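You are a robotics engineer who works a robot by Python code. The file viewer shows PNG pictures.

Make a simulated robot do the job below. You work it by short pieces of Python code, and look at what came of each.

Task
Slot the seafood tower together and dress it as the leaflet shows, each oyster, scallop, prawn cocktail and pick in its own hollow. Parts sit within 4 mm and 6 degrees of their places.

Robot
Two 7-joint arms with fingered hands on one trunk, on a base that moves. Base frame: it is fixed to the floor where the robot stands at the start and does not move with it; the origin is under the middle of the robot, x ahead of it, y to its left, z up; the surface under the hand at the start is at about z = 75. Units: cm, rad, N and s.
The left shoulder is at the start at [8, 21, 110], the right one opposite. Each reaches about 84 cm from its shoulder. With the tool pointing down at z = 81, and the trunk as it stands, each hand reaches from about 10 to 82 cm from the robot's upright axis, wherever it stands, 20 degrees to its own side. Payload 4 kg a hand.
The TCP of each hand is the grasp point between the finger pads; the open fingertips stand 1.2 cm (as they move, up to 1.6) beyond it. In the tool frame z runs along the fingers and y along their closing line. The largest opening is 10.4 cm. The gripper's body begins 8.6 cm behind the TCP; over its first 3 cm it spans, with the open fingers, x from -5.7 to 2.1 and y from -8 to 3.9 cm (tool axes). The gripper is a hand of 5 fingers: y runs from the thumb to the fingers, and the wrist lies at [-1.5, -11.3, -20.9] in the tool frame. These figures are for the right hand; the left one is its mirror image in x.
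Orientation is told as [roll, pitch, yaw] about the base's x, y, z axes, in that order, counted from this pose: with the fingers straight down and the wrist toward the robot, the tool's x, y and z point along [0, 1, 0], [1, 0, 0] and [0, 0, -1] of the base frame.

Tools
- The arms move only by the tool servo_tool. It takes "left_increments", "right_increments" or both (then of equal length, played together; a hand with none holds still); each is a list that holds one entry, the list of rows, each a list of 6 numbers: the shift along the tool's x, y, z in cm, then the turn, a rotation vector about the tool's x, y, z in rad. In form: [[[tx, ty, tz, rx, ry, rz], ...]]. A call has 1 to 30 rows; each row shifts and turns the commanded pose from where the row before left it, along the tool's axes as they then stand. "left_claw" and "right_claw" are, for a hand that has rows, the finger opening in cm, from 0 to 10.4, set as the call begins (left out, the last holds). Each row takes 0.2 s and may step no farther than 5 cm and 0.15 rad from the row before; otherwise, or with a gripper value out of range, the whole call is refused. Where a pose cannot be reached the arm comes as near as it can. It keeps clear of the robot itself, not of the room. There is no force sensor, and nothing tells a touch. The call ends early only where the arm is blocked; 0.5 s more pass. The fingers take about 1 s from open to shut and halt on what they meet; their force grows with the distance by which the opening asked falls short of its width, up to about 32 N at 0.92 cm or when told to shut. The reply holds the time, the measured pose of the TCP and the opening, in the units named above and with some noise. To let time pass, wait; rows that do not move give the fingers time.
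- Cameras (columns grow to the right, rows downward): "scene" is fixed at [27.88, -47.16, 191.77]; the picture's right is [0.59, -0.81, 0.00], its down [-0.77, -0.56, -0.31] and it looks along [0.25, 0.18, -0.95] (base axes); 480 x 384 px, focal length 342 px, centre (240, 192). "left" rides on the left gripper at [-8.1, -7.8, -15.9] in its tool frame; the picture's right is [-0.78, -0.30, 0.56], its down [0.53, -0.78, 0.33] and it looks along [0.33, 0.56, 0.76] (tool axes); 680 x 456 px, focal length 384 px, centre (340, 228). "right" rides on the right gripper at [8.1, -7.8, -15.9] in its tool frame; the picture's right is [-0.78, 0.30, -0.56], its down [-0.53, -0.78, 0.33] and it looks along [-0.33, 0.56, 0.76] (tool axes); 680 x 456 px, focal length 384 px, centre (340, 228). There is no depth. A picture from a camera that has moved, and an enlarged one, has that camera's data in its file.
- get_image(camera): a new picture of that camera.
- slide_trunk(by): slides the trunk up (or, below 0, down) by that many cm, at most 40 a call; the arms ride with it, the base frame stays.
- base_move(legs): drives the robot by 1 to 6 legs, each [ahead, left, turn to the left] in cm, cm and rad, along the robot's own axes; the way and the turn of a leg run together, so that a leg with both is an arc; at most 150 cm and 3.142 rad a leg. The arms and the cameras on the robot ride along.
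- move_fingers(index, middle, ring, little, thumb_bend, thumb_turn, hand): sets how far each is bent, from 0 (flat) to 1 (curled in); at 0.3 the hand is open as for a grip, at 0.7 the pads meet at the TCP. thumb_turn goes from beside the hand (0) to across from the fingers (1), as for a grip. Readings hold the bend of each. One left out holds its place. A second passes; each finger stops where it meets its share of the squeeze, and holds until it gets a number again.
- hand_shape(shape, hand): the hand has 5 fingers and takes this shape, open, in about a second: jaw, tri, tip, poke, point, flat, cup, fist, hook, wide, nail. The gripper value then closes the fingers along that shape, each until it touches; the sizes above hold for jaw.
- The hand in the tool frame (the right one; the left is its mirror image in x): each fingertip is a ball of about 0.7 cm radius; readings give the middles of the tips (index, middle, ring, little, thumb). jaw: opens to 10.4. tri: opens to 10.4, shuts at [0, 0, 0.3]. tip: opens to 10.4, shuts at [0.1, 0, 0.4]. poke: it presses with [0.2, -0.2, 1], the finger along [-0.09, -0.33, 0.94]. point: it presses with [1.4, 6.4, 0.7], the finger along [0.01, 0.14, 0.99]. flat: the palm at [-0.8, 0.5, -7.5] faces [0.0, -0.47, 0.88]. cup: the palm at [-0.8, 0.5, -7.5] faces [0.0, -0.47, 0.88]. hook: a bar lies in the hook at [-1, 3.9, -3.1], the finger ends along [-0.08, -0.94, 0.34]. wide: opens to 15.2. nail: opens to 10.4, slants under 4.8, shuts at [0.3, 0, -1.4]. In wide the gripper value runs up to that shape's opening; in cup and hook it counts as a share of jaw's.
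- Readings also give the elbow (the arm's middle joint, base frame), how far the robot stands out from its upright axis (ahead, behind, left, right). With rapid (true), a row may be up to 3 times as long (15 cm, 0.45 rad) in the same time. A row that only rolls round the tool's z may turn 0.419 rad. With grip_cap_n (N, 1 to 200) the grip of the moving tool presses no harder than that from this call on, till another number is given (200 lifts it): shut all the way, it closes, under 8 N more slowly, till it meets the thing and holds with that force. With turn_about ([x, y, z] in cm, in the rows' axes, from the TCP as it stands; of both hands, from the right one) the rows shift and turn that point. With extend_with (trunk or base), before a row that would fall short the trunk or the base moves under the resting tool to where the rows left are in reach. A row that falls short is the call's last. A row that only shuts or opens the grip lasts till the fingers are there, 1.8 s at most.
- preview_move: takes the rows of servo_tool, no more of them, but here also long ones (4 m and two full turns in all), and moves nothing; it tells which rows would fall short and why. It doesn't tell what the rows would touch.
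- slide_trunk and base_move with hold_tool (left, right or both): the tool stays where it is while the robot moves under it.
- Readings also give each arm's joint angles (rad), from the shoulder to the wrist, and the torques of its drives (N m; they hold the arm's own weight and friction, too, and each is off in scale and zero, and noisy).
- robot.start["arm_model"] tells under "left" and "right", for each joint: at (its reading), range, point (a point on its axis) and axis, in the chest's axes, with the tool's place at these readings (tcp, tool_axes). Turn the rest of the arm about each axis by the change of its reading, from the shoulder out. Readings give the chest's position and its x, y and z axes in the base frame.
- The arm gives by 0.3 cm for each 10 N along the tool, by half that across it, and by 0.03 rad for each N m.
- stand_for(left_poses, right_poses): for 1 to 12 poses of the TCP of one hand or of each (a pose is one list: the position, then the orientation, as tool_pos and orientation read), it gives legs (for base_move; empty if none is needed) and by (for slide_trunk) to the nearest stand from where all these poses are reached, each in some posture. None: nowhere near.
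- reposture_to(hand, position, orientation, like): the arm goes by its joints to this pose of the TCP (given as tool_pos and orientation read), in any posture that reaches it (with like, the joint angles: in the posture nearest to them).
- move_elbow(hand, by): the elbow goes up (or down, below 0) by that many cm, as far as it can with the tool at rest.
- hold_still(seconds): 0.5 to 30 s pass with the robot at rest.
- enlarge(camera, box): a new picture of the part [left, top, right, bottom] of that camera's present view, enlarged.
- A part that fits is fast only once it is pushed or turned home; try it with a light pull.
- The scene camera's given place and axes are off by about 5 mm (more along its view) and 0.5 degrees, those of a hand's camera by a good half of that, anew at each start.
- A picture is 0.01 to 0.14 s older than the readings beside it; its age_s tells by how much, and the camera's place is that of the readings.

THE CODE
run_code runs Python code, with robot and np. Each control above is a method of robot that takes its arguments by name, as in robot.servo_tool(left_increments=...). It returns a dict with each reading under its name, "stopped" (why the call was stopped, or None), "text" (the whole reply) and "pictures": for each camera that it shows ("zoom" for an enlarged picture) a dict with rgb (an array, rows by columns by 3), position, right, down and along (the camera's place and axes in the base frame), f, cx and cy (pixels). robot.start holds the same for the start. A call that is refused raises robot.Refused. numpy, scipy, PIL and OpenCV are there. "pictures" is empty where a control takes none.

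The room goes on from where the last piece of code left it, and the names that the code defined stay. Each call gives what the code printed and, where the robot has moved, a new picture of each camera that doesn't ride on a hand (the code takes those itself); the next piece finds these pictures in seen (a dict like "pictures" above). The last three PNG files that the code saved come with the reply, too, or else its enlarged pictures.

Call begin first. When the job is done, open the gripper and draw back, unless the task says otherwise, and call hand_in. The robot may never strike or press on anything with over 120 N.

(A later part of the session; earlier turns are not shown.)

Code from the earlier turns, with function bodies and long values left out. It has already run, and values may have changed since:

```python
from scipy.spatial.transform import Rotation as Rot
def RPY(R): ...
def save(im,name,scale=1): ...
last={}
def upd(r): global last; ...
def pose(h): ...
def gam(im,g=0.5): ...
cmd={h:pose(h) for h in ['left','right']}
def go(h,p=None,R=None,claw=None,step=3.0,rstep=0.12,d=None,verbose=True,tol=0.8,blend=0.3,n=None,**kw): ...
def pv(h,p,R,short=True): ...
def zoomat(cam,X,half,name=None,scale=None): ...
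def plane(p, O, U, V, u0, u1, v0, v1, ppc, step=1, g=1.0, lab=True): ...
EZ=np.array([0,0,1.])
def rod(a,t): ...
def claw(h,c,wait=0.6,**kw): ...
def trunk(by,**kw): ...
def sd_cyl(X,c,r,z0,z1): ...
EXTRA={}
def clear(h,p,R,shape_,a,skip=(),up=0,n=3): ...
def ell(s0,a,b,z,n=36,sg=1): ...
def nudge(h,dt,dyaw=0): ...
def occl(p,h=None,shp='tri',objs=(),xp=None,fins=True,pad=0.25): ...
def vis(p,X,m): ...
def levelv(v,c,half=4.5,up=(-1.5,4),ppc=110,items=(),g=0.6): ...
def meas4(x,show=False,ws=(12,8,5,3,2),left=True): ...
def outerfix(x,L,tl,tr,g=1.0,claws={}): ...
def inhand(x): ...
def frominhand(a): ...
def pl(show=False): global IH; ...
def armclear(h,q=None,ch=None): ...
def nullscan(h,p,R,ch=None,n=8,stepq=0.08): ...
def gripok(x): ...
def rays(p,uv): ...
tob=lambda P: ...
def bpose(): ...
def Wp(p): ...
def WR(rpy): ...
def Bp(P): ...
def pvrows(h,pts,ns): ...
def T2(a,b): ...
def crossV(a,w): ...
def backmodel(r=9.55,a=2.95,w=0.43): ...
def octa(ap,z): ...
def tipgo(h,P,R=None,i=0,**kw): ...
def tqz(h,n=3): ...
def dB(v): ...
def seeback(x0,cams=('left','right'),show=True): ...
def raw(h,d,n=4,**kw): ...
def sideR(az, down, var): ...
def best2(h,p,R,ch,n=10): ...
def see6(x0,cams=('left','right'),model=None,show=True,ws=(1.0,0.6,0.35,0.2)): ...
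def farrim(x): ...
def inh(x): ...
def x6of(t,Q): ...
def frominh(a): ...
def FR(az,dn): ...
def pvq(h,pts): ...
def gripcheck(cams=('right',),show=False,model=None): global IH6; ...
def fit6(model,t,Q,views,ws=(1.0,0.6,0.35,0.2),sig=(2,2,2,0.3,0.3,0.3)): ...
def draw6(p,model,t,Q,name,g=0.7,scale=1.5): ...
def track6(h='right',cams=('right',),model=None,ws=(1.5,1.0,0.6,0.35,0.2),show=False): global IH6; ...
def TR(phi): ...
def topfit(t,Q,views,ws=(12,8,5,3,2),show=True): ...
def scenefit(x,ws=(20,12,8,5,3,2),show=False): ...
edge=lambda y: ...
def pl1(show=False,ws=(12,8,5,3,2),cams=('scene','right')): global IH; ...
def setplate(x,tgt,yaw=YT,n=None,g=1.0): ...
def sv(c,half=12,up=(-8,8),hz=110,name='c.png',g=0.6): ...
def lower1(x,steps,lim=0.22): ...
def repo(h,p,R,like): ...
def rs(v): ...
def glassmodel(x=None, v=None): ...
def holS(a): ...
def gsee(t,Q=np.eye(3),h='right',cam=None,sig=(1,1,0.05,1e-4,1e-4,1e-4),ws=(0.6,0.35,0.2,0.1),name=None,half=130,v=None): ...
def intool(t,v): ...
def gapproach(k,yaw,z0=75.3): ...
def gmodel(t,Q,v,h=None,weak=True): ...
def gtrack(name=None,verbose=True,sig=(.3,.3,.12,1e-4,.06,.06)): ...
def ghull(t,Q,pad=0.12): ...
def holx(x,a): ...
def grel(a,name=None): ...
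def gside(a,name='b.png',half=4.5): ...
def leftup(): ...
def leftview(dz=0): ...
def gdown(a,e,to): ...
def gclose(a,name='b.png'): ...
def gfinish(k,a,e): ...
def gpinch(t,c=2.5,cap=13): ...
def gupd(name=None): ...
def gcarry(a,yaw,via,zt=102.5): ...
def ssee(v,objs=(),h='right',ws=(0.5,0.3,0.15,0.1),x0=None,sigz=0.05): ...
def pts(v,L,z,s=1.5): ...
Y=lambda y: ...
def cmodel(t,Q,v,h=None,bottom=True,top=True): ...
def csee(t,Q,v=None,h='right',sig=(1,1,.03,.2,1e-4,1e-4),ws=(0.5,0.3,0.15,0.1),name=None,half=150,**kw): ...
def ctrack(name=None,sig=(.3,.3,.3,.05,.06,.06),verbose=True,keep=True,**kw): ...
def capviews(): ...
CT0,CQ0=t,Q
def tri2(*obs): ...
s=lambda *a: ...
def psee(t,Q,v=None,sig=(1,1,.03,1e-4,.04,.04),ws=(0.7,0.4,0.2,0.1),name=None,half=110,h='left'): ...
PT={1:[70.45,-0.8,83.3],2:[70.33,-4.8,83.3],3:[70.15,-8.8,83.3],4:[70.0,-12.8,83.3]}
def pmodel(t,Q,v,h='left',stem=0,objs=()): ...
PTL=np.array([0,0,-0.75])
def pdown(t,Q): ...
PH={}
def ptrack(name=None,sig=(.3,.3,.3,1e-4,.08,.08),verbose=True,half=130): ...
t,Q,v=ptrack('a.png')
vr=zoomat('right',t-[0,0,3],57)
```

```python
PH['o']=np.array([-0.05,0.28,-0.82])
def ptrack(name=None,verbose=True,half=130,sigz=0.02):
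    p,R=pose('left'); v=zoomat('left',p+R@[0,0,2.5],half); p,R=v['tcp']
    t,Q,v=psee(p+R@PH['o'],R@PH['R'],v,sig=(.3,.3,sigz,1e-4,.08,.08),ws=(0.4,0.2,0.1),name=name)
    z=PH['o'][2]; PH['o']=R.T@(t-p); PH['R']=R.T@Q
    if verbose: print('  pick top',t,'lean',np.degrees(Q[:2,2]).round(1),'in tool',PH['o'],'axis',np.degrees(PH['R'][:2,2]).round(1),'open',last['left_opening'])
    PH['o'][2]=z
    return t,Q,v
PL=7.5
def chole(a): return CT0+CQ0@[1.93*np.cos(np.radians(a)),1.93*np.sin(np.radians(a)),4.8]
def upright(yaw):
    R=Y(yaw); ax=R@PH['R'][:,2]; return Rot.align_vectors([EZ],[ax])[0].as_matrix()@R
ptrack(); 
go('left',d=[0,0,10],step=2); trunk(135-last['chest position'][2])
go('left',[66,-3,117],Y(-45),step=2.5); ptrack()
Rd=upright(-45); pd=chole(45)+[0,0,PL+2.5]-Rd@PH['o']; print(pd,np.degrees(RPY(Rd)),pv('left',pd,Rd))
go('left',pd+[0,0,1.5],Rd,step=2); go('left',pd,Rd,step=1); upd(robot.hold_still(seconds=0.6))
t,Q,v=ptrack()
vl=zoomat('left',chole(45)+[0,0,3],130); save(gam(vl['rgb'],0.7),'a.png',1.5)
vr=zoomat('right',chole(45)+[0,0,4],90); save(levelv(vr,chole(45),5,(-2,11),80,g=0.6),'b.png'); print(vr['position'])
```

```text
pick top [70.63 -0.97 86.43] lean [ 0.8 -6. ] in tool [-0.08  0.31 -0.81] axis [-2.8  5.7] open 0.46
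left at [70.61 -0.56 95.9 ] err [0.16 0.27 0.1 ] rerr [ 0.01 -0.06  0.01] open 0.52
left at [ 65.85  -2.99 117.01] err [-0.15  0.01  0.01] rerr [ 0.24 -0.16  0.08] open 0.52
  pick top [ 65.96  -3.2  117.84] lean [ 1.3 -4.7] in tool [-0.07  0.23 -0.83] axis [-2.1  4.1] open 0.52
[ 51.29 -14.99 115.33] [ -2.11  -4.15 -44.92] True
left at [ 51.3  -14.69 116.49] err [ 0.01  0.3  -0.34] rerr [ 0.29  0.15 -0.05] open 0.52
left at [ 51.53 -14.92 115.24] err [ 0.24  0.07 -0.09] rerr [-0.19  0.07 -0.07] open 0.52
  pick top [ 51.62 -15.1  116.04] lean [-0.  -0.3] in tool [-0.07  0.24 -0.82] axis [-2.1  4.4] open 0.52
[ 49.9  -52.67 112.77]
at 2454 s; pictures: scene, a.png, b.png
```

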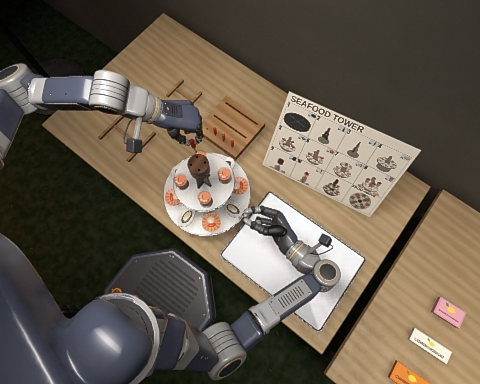

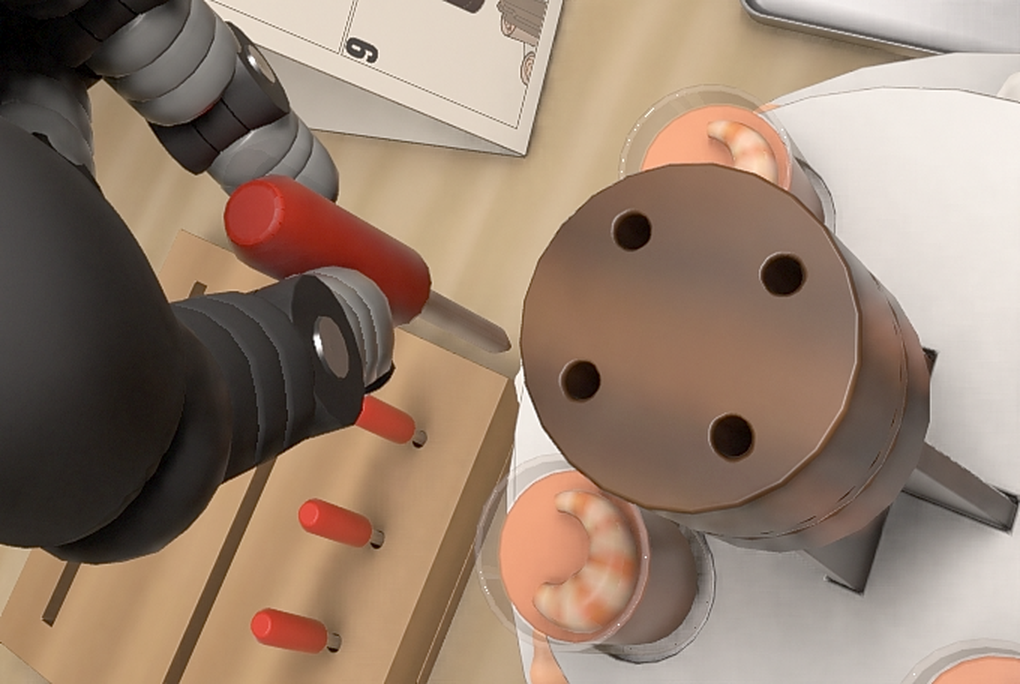

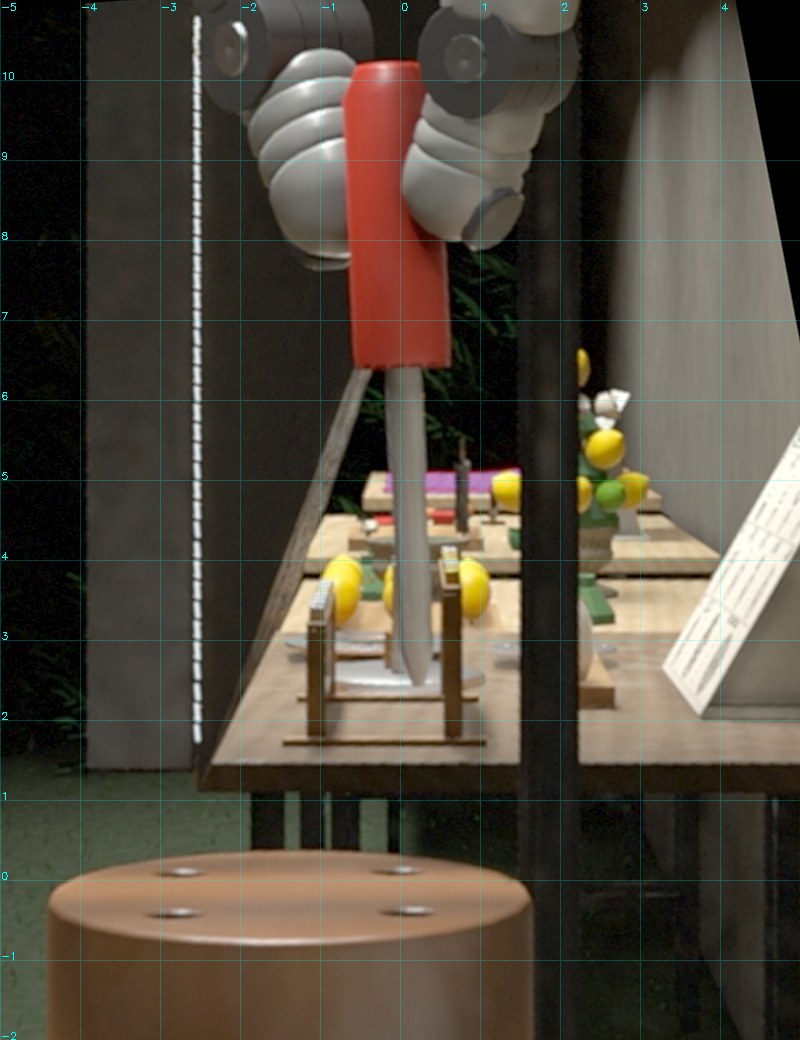

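```python
PL=7.8
def pfix(dx=0,dy=0,lx=0,ly=0,dz=0):
    # move tip by dx,dy; remove measured lean (deg, top toward +x/+y)
    p,R=cmd['left']; tip=p+R@(PH['o']-PL*PH['R'][:,2])
    G=rod(np.array([0,1.,0]),-np.radians(lx))@rod(np.array([1.,0,0]),np.radians(ly))
    go('left',tip+[dx,dy,dz]+G@(p-tip),G@R,n=3,blend=0,verbose=False); upd(robot.hold_still(seconds=0.6))
def pviews(a,top=9.5,name='a.png',ppc=100):
    H=chole(a)
    vr=zoomat('right',H+[0,0,top/2-0.5],max(57,top*8.5)); A=plane(vr,H,[1,0,0],[0,0,1],-2.5,2.5,-1.5,top,ppc,0.5,0.6)
    vl=zoomat('left',H+[0,0,top/2-1],max(57,top*9)); B=plane(vl,H,[0,-1,0],[0,0,1],-2.5,2.5,-1.5,top,ppc,0.5,0.6)
    save(np.hstack([A,B]),name); print('cams',vr['position']-H,vl['position']-H,'open',last['left_opening'])
    return vr,vl
pfix(dx=-0.17,lx=-3.0); vr,vl=pviews(45,10.5)
```

```text
cams [ -1.48 -37.53   6.61] [-10.54   1.42  25.14] open 0.52
at 2456 s; pictures: scene, a.png
```

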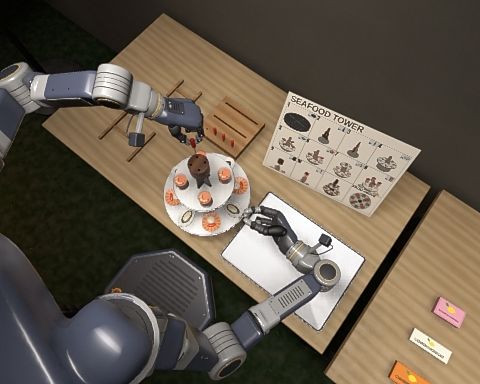

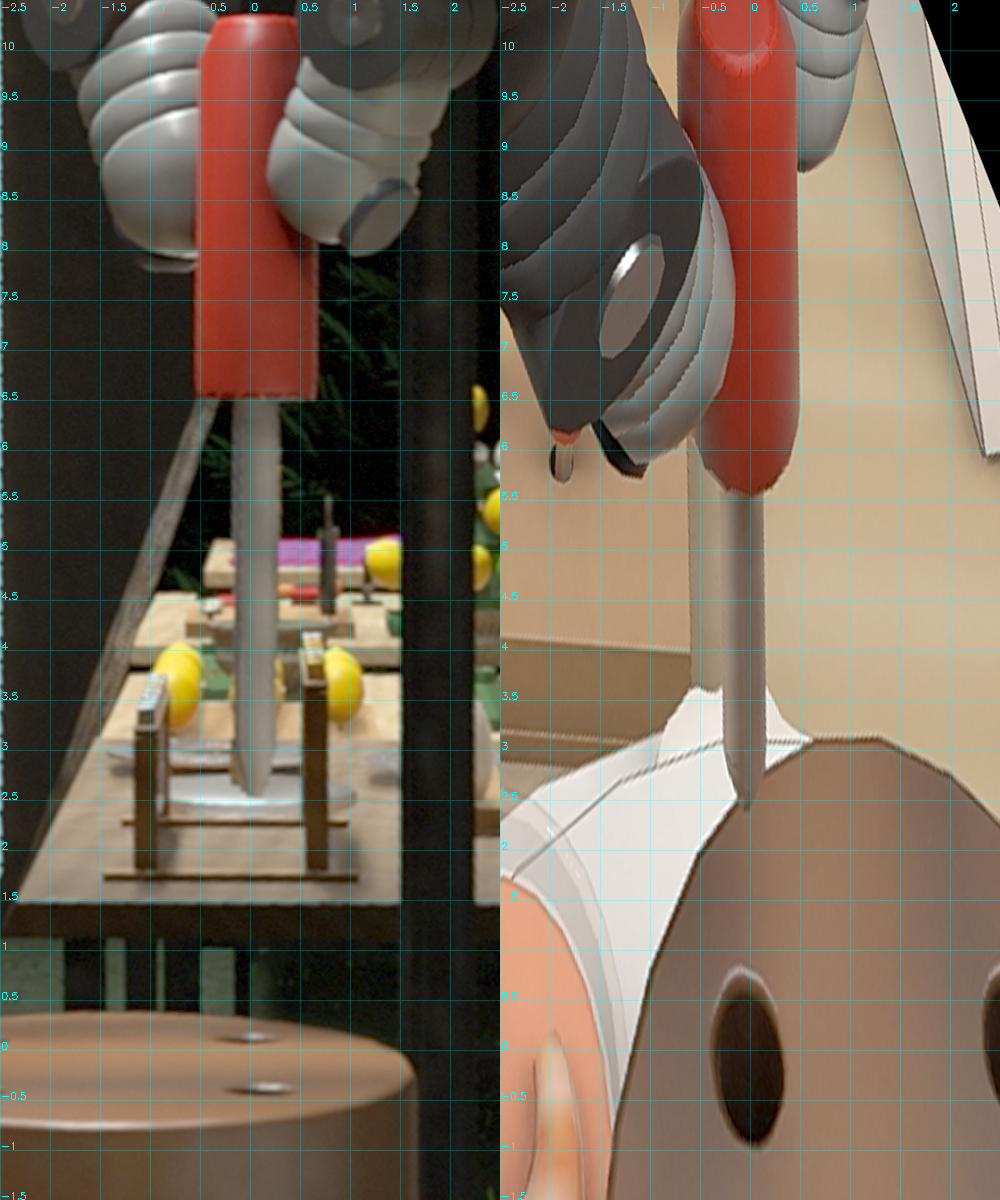

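```python
trunk(-1.9); upd(robot.hold_still(seconds=0.6)); vr,vl=pviews(45,6)
```

```text
cams [ -1.45 -37.66   4.63] [-10.5    1.34  23.05] open 0.52
at 2457 s; pictures: scene, a.png
```

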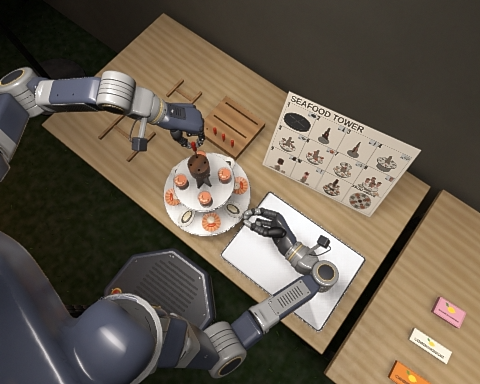

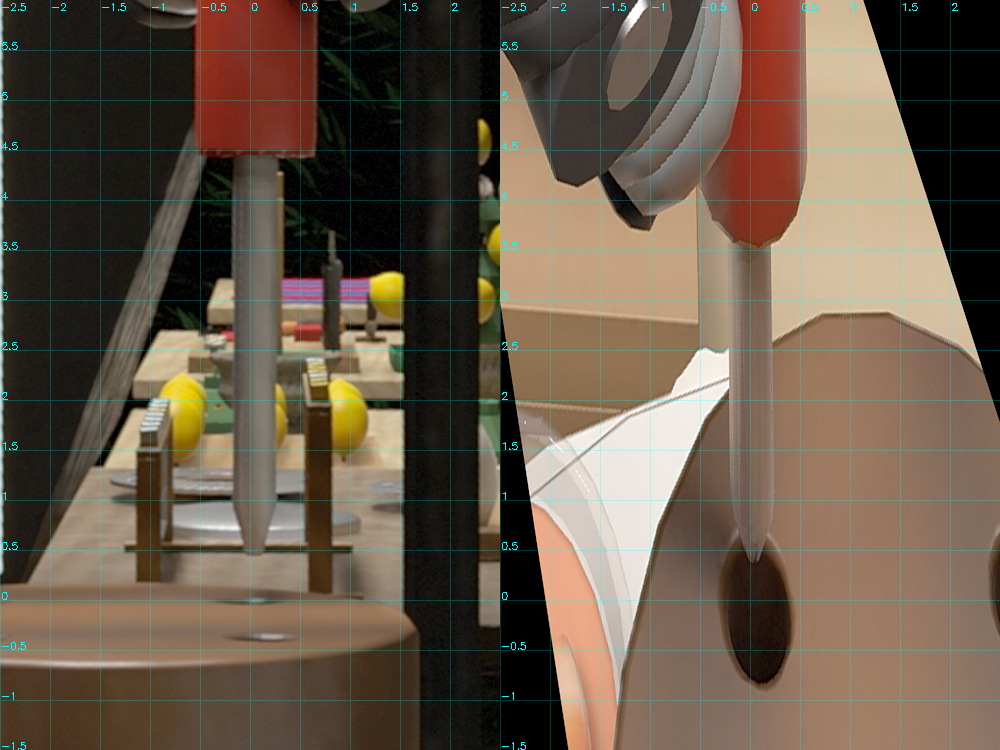

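```python
trunk(-1.2); upd(robot.hold_still(seconds=0.5)); ptrack(sigz=0.1)
trunk(-1.4); upd(robot.hold_still(seconds=0.6)); ptrack(sigz=0.1); vr,vl=pviews(45,7)
```

```text
pick top [ 51.78 -15.07 112.96] lean [3.3 0.3] in tool [-0.06  0.24 -0.81] axis [-1.9  4.3] open 0.52
  pick top [ 51.85 -15.05 111.63] lean [4.2 0.2] in tool [-0.02  0.29 -0.82] axis [-1.3  5. ] open 0.54
cams [ -1.43 -37.73   2.12] [-10.46   1.41  20.62] open 0.54
at 2460 s; pictures: scene, a.png
```

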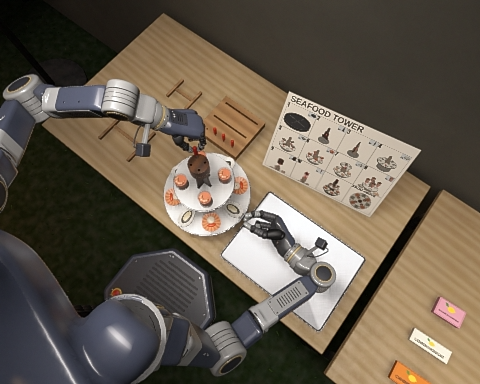

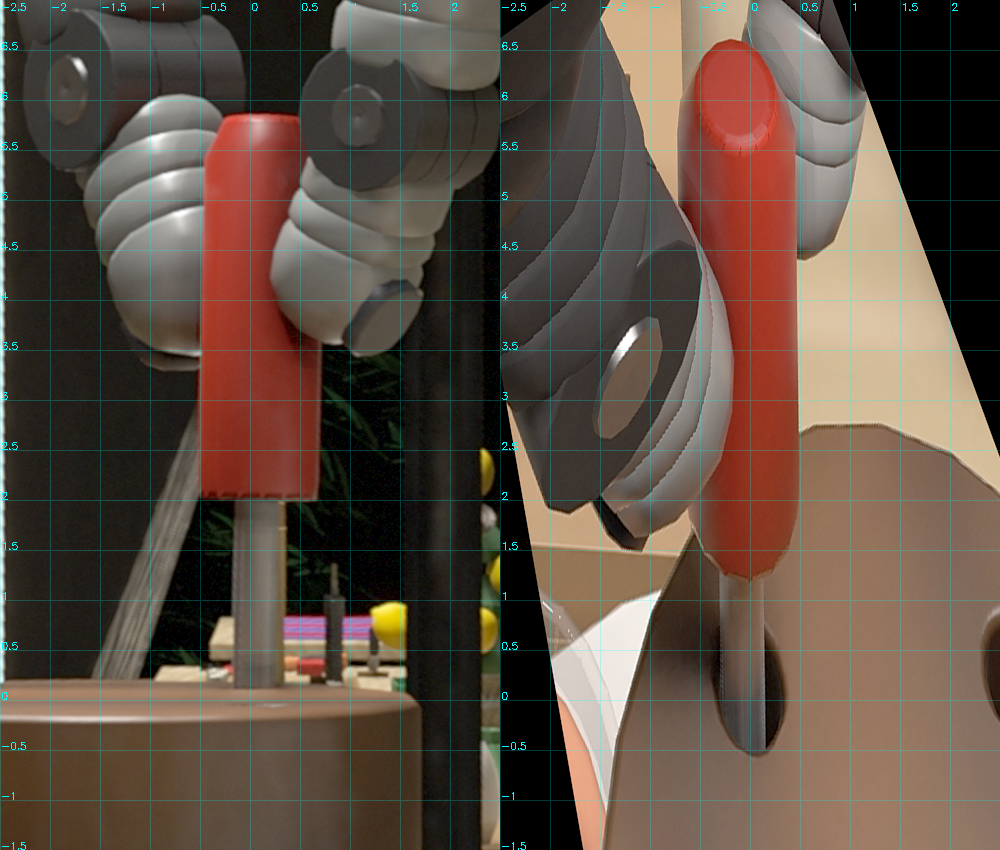

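```python
trunk(-0.3); upd(robot.hold_still(seconds=0.5)); ptrack(sigz=0.1)
claw('left',1.7,wait=1.0); claw('left',2.3,wait=0.6); vr,vl=pviews(45,7)
```

```text
pick top [ 51.85 -15.18 111.22] lean [4.5 0.1] in tool [-0.01  0.31 -0.79] axis [-1.3  5.3] open 0.54
left open 1.67 [0.63, 0.93, 0.95, 0.96, 0.63, 1.0] [[-0.11, 1.64, 0.33], [0.99, -0.36, -4.66], [2.57, -0.68, -5.63], [3.64, -0.79, -6.2], [0.0, -1.79, 0.34]]
left open 2.2 [0.61, 0.93, 0.95, 0.96, 0.61, 1.0] [[0.0, 1.72, 0.34], [0.99, -0.36, -4.66], [2.57, -0.68, -5.63], [3.64, -0.79, -6.2], [0.07, -2.03, 0.31]]
cams [ -1.53 -37.57   1.77] [-10.48   1.3   20.23] open 2.2
at 2465 s; pictures: scene, a.png
```

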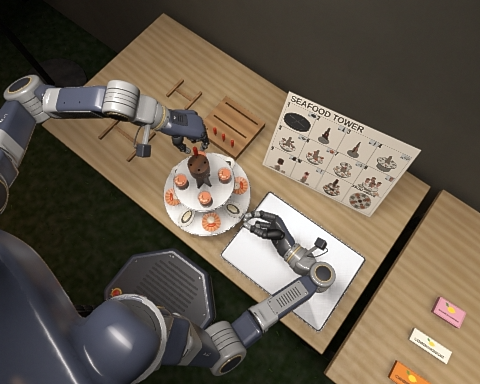

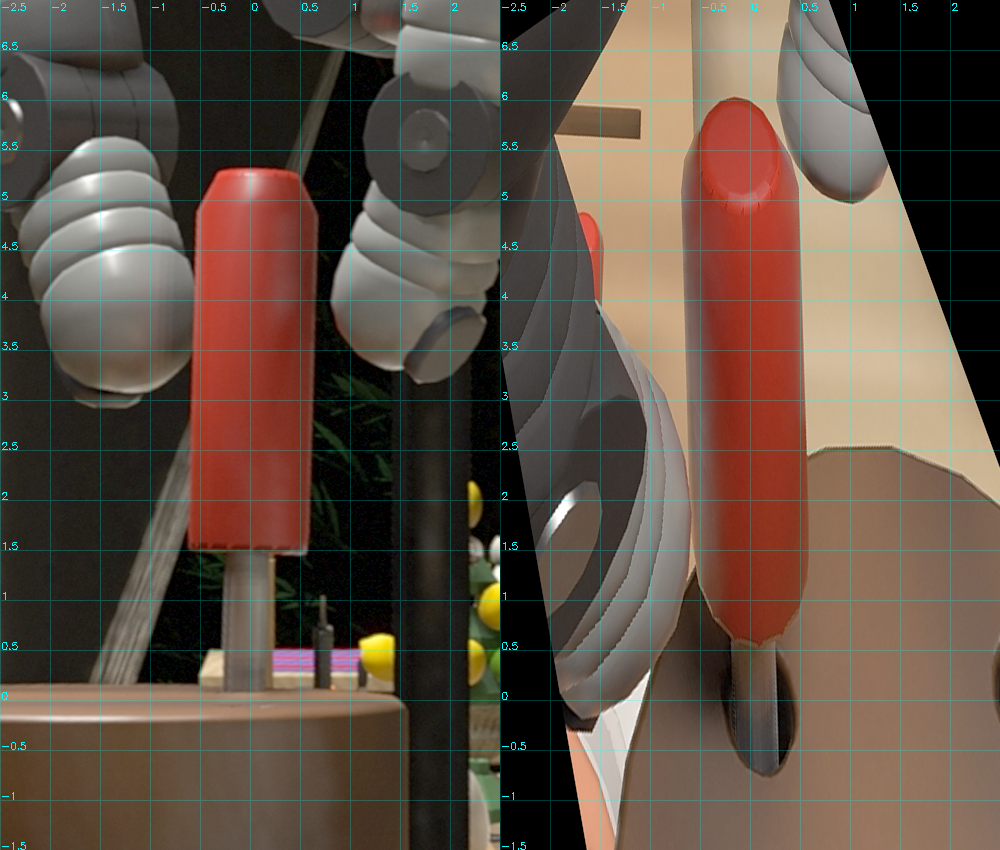

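```python
INS={45:1}
def picksd(X): return np.min([sd_cyl(X,chole(a)[:2],0.75,106.2,111.6) for a in INS],0)
EXTRA['picks']=picksd
def pleave():
    trunk(4.0); go('left',d=[0,0,2.0],step=1.5,verbose=False); print('left',pose('left')[0],last['chest position'])
def pfetch(k,yaw,cz=126):
    R=Y(yaw); P=np.array(PT[k])
    go('left',[P[0]-2,P[1]+3,114],R,claw=2.8,verbose=False)
    go('left',[P[0]-1,P[1]+1,101],R,verbose=False)
    trunk(cz+4-last['chest position'][2]); print(clear('right',*pose('right'),'tri',1.0)[0],clear('left',P+[0,0,-0.8],R,'tip',2.2,skip=('rack',),up=10))
    assert pv('left',P+[0,0,3.4],R)
    go('left',P+[0,0,3.4],R,step=2); upd(robot.hold_still(seconds=0.5)); print(armclear('left'),last['left_joint angles'])
    return pdown(P,np.eye(3))
pleave()
t,Q,v=pfetch(2,-55)
```

```text
left [ 51.57 -14.95 116.37] [5.26, -14.84, 134.19]
(9.9, 'small') [(5.42, 'C1'), (6.14, 'table'), (7.06, 'small')]
left at [70.21 -4.78 86.75] err [-0.12  0.21  0.04] rerr [ 0.03 -0.05  0.17] open 2.66
[(15.2, 'C1'), (17.0, 'cap'), (17.4, 'picks')] [0.267, 1.009, -1.096, 0.583, 1.407, -0.88, -0.939]
hover [70.2  -4.79 83.31] [-0.   -0.03  4.16]
at [70.41 -4.85 83.31] [ 1.2 -2.7] [0.06 0.07 0.09]
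at 2475 s; pictures: scene, a.png
```

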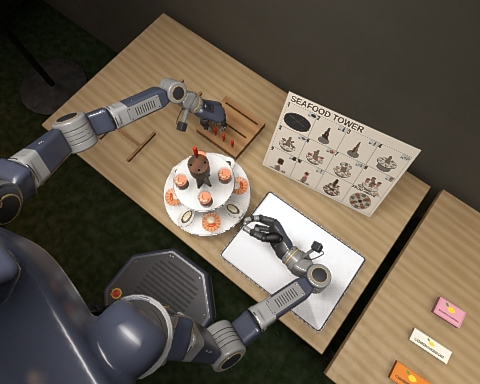

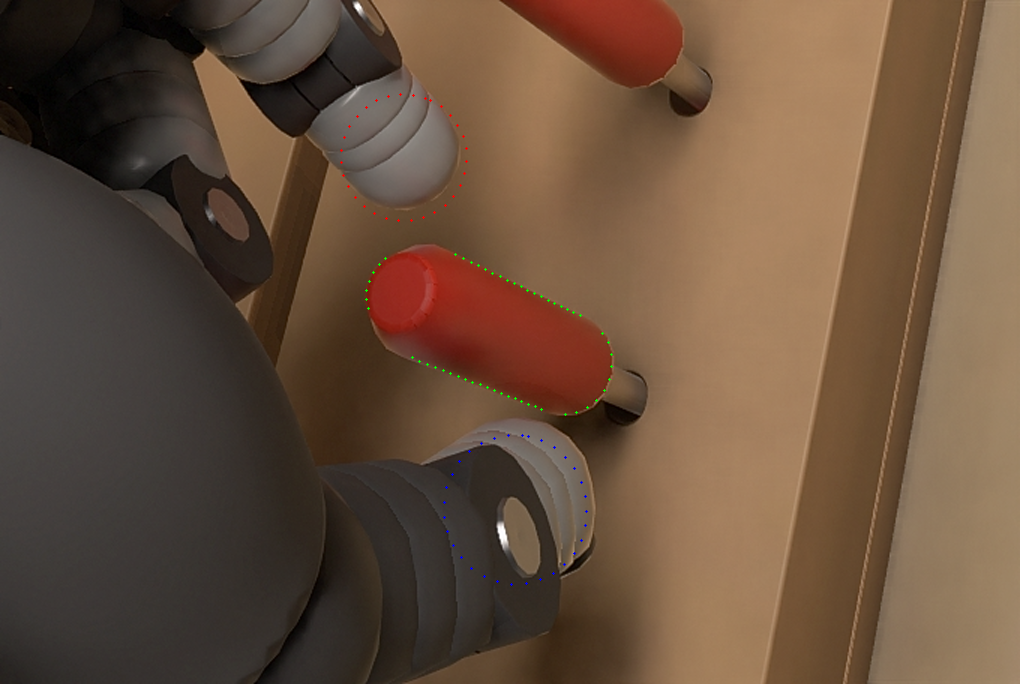

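```python
def pgrab(t,Q,v):
    PH['o']=intool(t,v); PH['R']=v['tcp'][1].T@Q
    claw('left',1.9,wait=0.5); claw('left',0,wait=1.5,grip_cap_n=9)
    ptrack(); trunk(1.0); upd(robot.hold_still(seconds=0.5)); ptrack(); trunk(2.2); upd(robot.hold_still(seconds=1.0)); t,Q,v=ptrack('b.png')
    assert last['left_opening']>0.3 and np.abs(PH['R'][:2,2]).max()<0.2 and abs(PH['o'][0])<0.35
def pcarry(a,yaw=-45):
    go('left',d=[0,0,12],step=2,verbose=False); trunk(137-last['chest position'][2])
    go('left',[66,-4,120],Y(yaw),step=2.5,verbose=False); ptrack()
    Rd=rod(np.array([0,1.,0]),np.radians(2.5))@upright(yaw); pd=chole(a)+[0,0,2.5+PL-0.8]; 
    ax=rod(np.array([0,1.,0]),np.radians(-2.5))@Rd@PH['R'][:,2]; pd=chole(a)+[0,0,2.5]+PL*ax-Rd@PH['o']
    assert pv('left',pd+[0,0,4.2],Rd)
    go('left',pd+[0,0,4.2],Rd,step=2); ptrack(); go('left',pd+[0,0,2.0],Rd,step=1); trunk(-2.0); upd(robot.hold_still(seconds=0.6))
    return pviews(a,10.5)
pgrab(t,Q,v)
vr,vl=pcarry(315)
```

```text
left open 1.74 [0.62, 0.93, 0.95, 0.96, 0.63, 1.0] [[-0.01, 1.7, 0.39], [0.99, -0.36, -4.66], [2.5, -0.68, -5.49], [3.64, -0.79, -6.2], [-0.02, -1.83, 0.27]]
left open 0.71 [0.66, 1.0, 1.0, 1.0, 0.68, 1.0] [[-0.07, 1.04, 0.37], [0.78, -0.3, -5.77], [2.48, -0.5, -6.54], [3.69, -0.52, -6.96], [-0.05, -1.13, 0.37]]
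  pick top [70.66 -5.08 83.28] lean [ 3.3 -5.4] in tool [ 0.14  0.4  -0.64] axis [-0.4  6.3] open 0.71
  pick top [70.64 -5.05 84.23] lean [ 3.1 -5.4] in tool [ 0.12  0.39 -0.66] axis [-0.5  6.2] open 0.71
  pick top [70.63 -5.08 86.37] lean [ 3.4 -5.4] in tool [ 0.08  0.39 -0.65] axis [-0.2  6.4] open 0.72
  pick top [ 66.59  -3.97 120.57] lean [ 4.4 -4.1] in tool [ 0.1   0.38 -0.66] axis [0.2 6.1] open 0.72
left at [ 51.06 -17.87 120.06] err [-0.02 -0.15  0.07] rerr [-0.11  0.06 -0.08] open 0.83
  pick top [ 51.34 -17.92 120.74] lean [1.9 0.9] in tool [ 0.14  0.29 -0.67] axis [0.3 5.1] open 0.83
left at [ 50.93 -17.72 117.83] err [-0.15 -0.    0.04] rerr [-0.19  0.14 -0.09] open 0.83
cams [ -1.36 -34.98   6.58] [-12.15   1.38  24.99] open 0.83
at 2493 s; pictures: scene, b.png, a.png
```

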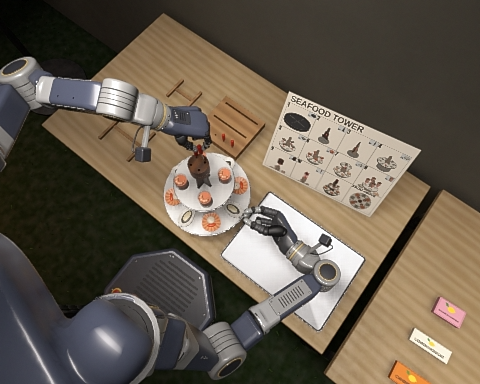

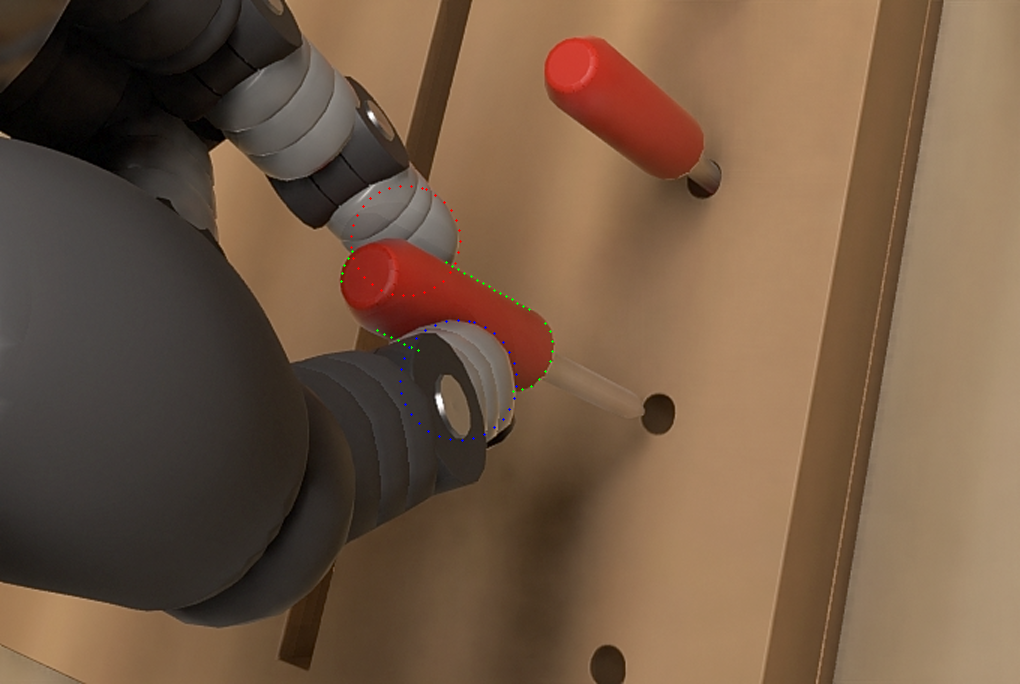

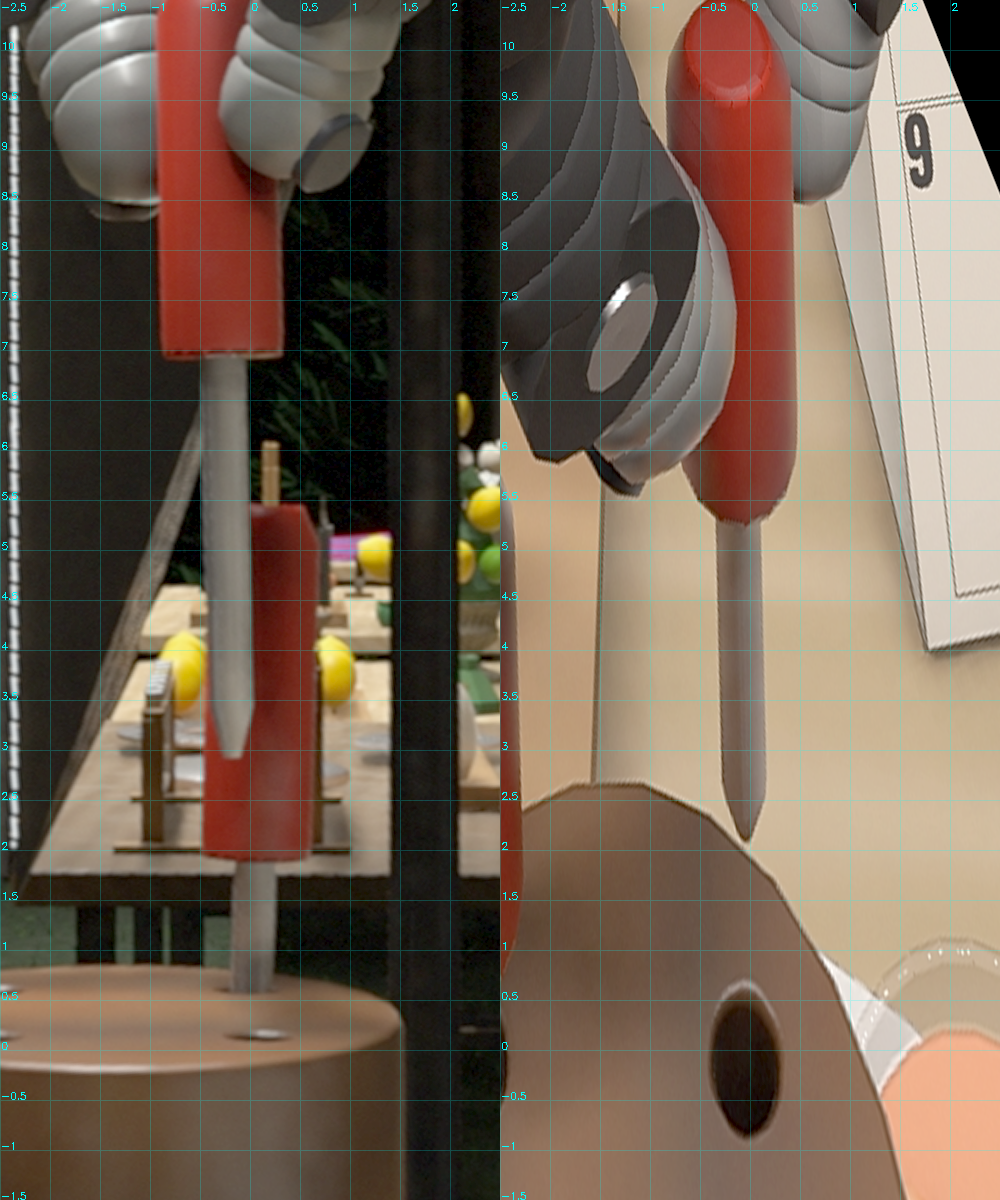

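```python
pfix(dx=0.27,dy=-0.02,lx=-1.0,ly=1.2); trunk(-2.1); upd(robot.hold_still(seconds=0.6)); vr,vl=pviews(315,8.5)
```

```text
cams [ -1.49 -34.87   4.51] [-11.49   0.61  23.01] open 0.82
at 2496 s; pictures: scene, a.png
```

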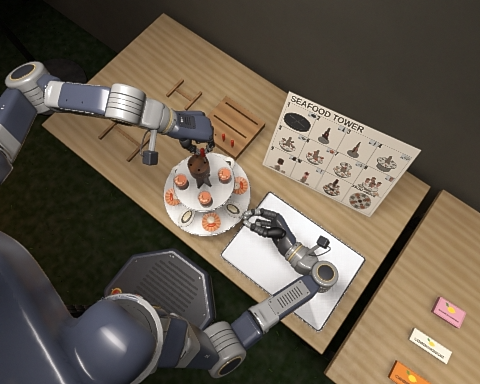

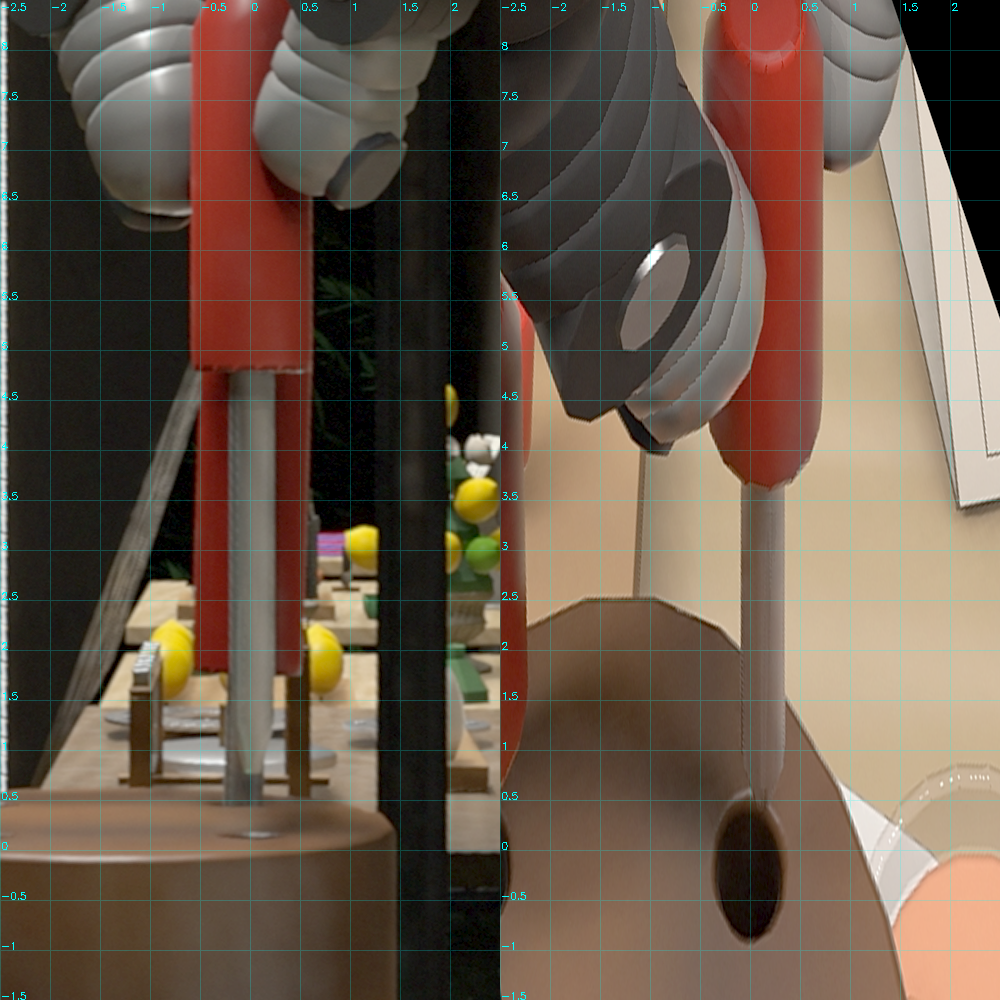

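```python
pfix(dx=-0.02,dy=0.12); trunk(-0.9); upd(robot.hold_still(seconds=0.6)); vr,vl=pviews(315,8.0)
```

```text
cams [ -1.45 -34.84   3.55] [-11.46   0.79  22.18] open 0.82
at 2499 s; pictures: scene, a.png
```

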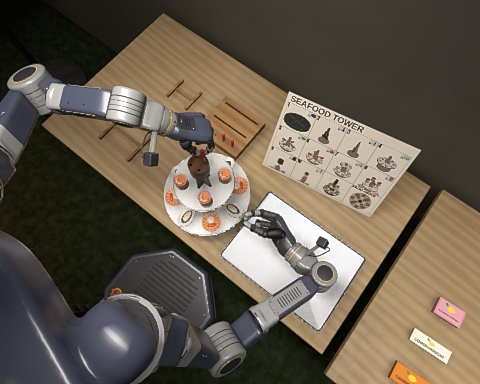

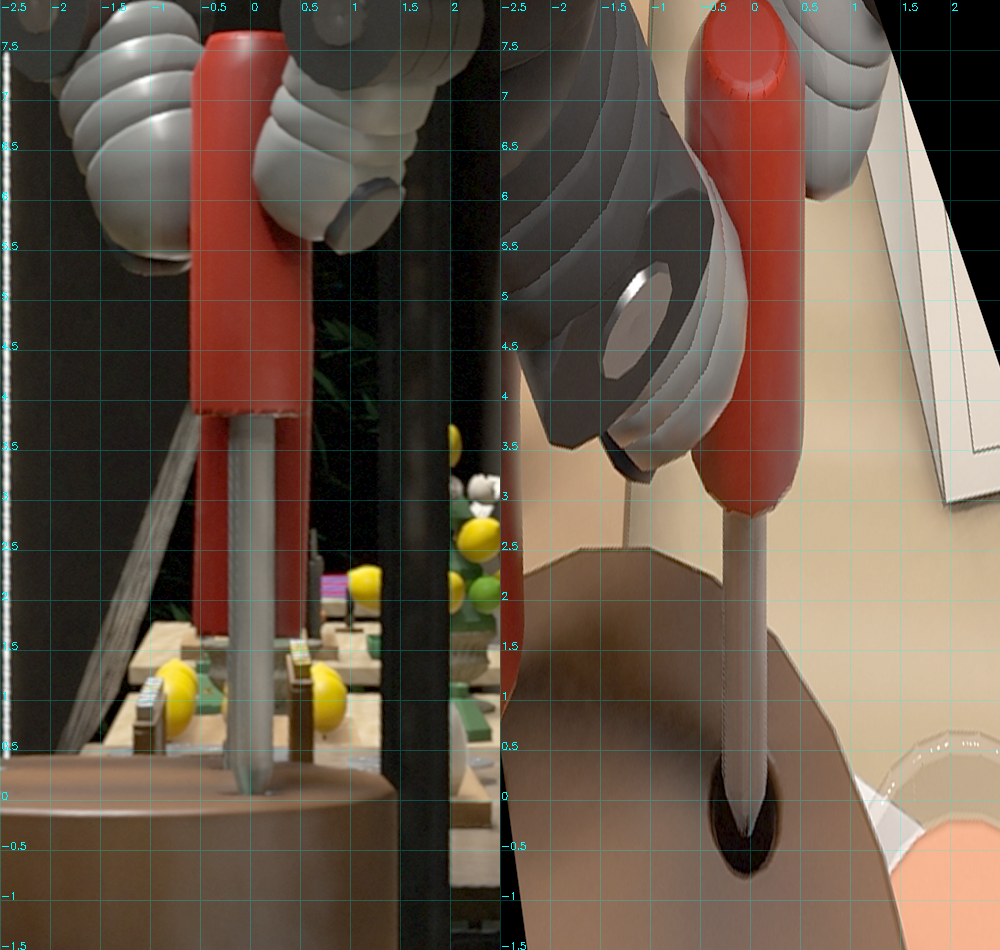

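```python
trunk(-1.1); trunk(-1.15); upd(robot.hold_still(seconds=0.5)); ptrack(sigz=0.1); pviews(315,7,'b.png')
claw('left',1.7,wait=1.0); claw('left',2.1,wait=0.6); vr,vl=pviews(315,7)
```

```text
pick top [ 51.77 -17.85 111.19] lean [ 3.2 -0.6] in tool [ 0.09  0.34 -0.64] axis [0.4 5.5] open 0.75
cams [ -1.41 -34.81   1.35] [-11.32   0.82  19.9 ] open 0.75
left open 1.63 [0.63, 0.93, 0.95, 0.96, 0.64, 1.0] [[0.06, 1.52, 0.4], [0.86, -0.24, -4.77], [2.48, -0.65, -5.53], [3.6, -0.81, -6.22], [-0.06, -1.58, 0.33]]
left open 1.95 [0.62, 0.93, 0.95, 0.96, 0.63, 1.0] [[0.0, 1.65, 0.48], [0.86, -0.24, -4.77], [2.48, -0.65, -5.53], [3.6, -0.81, -6.22], [-0.03, -1.79, 0.29]]
cams [ -1.42 -34.82   1.35] [-11.32   0.82  19.91] open 1.95
at 2505 s; pictures: scene, b.png, a.png
```

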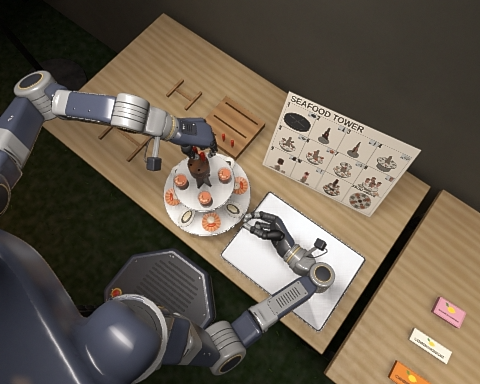

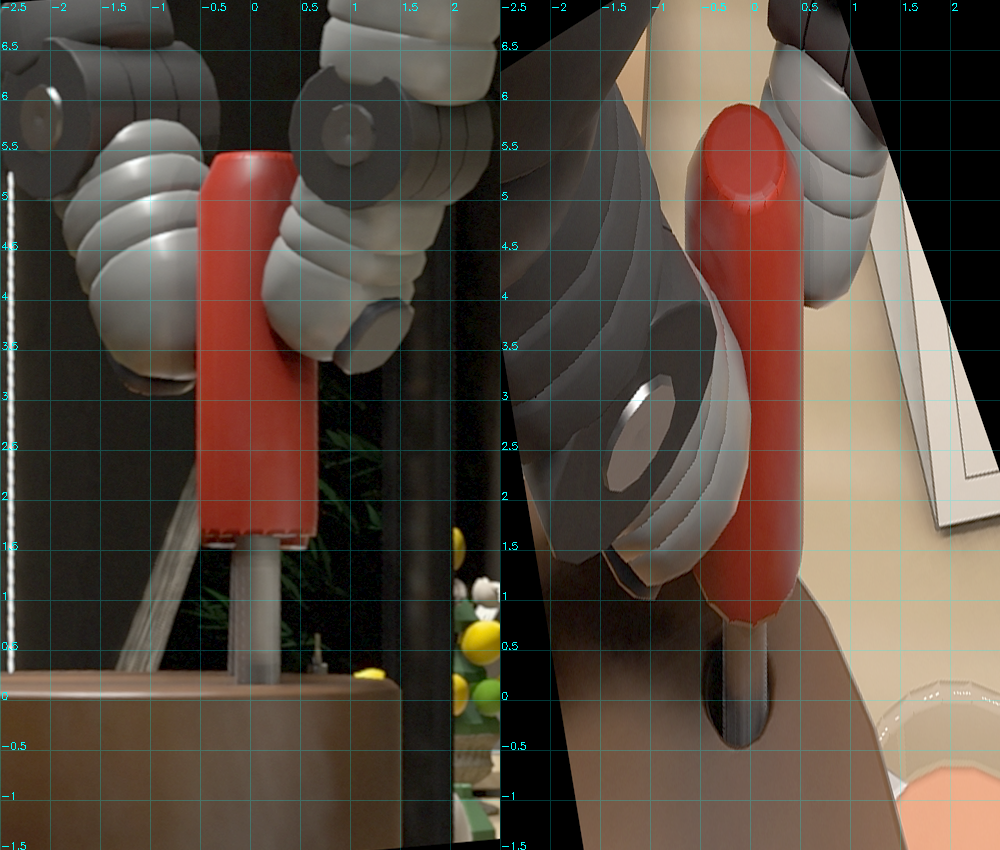

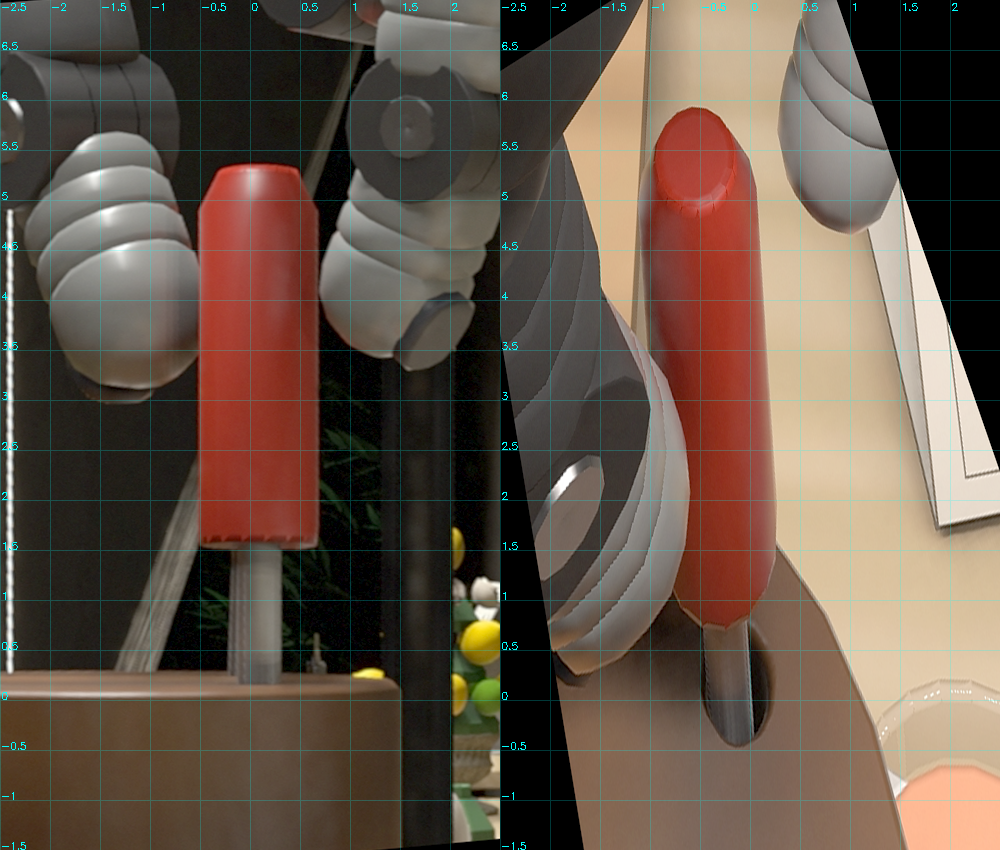

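```python
INS[315]=2
pleave()
for yw in (-55,-60,-65): print(yw,clear('left',np.array(PT[3])+[0,0,-0.8],Y(yw),'tip',2.2,skip=('rack',),up=25))
t,Q,v=pfetch(3,-63,cz=124)
```

```text
left [ 51.23 -18.01 116.67] [5.3, -14.83, 133.61]
-55 [(2.07, 'C1'), (5.27, 'small'), (5.36, 'big')]
-60 [(2.93, 'C1'), (5.58, 'big'), (5.66, 'small')]
-65 [(3.86, 'C1'), (5.79, 'big'), (6.14, 'table')]
(9.03, 'small') [(3.48, 'C1'), (5.71, 'big'), (5.95, 'small')]
left at [69.93 -9.02 87.03] err [-0.23  0.05  0.32] rerr [-0.05  0.1   0.2 ] open 2.66
[(13.2, 'C1'), (14.4, 'cap'), (14.7, 'picks')] [0.171, 1.07, -1.094, 0.534, 1.473, -0.948, -1.018]
hover [70.08 -8.75 83.31] [ 0.23 -0.19  4.49]
left at [70.19 -8.7  86.99] err [-0.01  0.11  0.19] rerr [-0.01  0.02  0.14] open 2.66
at [70.22 -8.82 83.31] [ 1.3 -3.1] [0.06 0.11 0.02]
at 2516 s; pictures: scene, a.png
```

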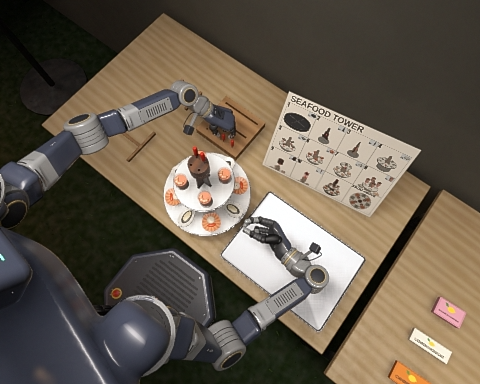

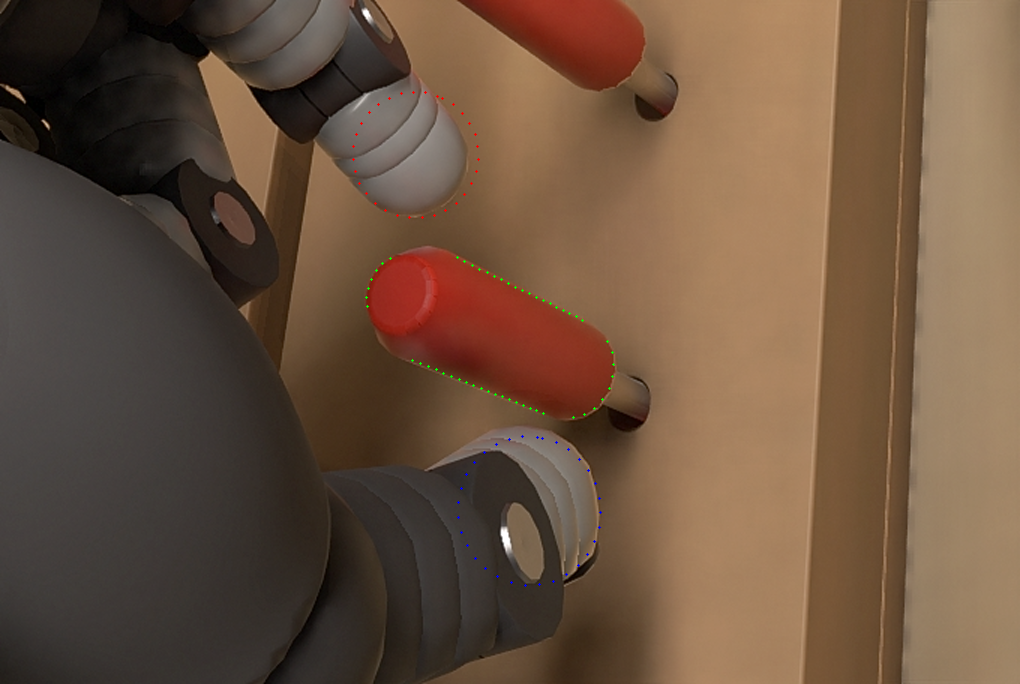

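```python
pgrab(t,Q,v)
vr,vl=pcarry(135,yaw=-70)
```

```text
left open 1.66 [0.62, 0.93, 0.95, 0.96, 0.64, 1.0] [[0.0, 1.6, 0.44], [0.84, -0.33, -4.68], [2.41, -0.73, -5.48], [3.6, -0.81, -6.22], [-0.02, -1.66, 0.34]]
left open 0.61 [0.66, 0.99, 1.0, 1.0, 0.68, 1.0] [[-0.07, 1.11, 0.4], [0.76, -0.32, -5.67], [2.54, -0.49, -6.25], [3.58, -0.67, -6.79], [0.01, -1.26, 0.32]]
  pick top [70.25 -9.17 83.2 ] lean [ 2.  -6.4] in tool [-0.01  0.39 -0.71] axis [-1.2  6.6] open 0.61
  pick top [70.33 -9.02 84.24] lean [ 2.5 -6. ] in tool [-0.01  0.37 -0.73] axis [-0.6  6.4] open 0.62
  pick top [70.21 -9.11 86.44] lean [ 2.5 -7.1] in tool [-0.02  0.4  -0.73] axis [-1.1  7.4] open 0.62
  pick top [ 66.07  -4.32 120.82] lean [ 1.4 -7.3] in tool [-0.02  0.41 -0.73] axis [-1.   7.4] open 0.62
left at [ 48.31 -14.73 119.97] err [-0.21  0.14  0.05] rerr [-0.11  0.07  0.08] open 0.62
  pick top [ 48.44 -15.03 120.74] lean [ 2.3 -0.1] in tool [-0.02  0.41 -0.73] axis [-1.3  7.5] open 0.62
left at [ 48.3  -14.96 117.71] err [-0.22 -0.09 -0.01] rerr [0.   0.11 0.08] open 0.62
cams [  1.29 -37.59   6.7 ] [-10.09   6.85  24.84] open 0.62
at 2534 s; pictures: scene, b.png, a.png
```

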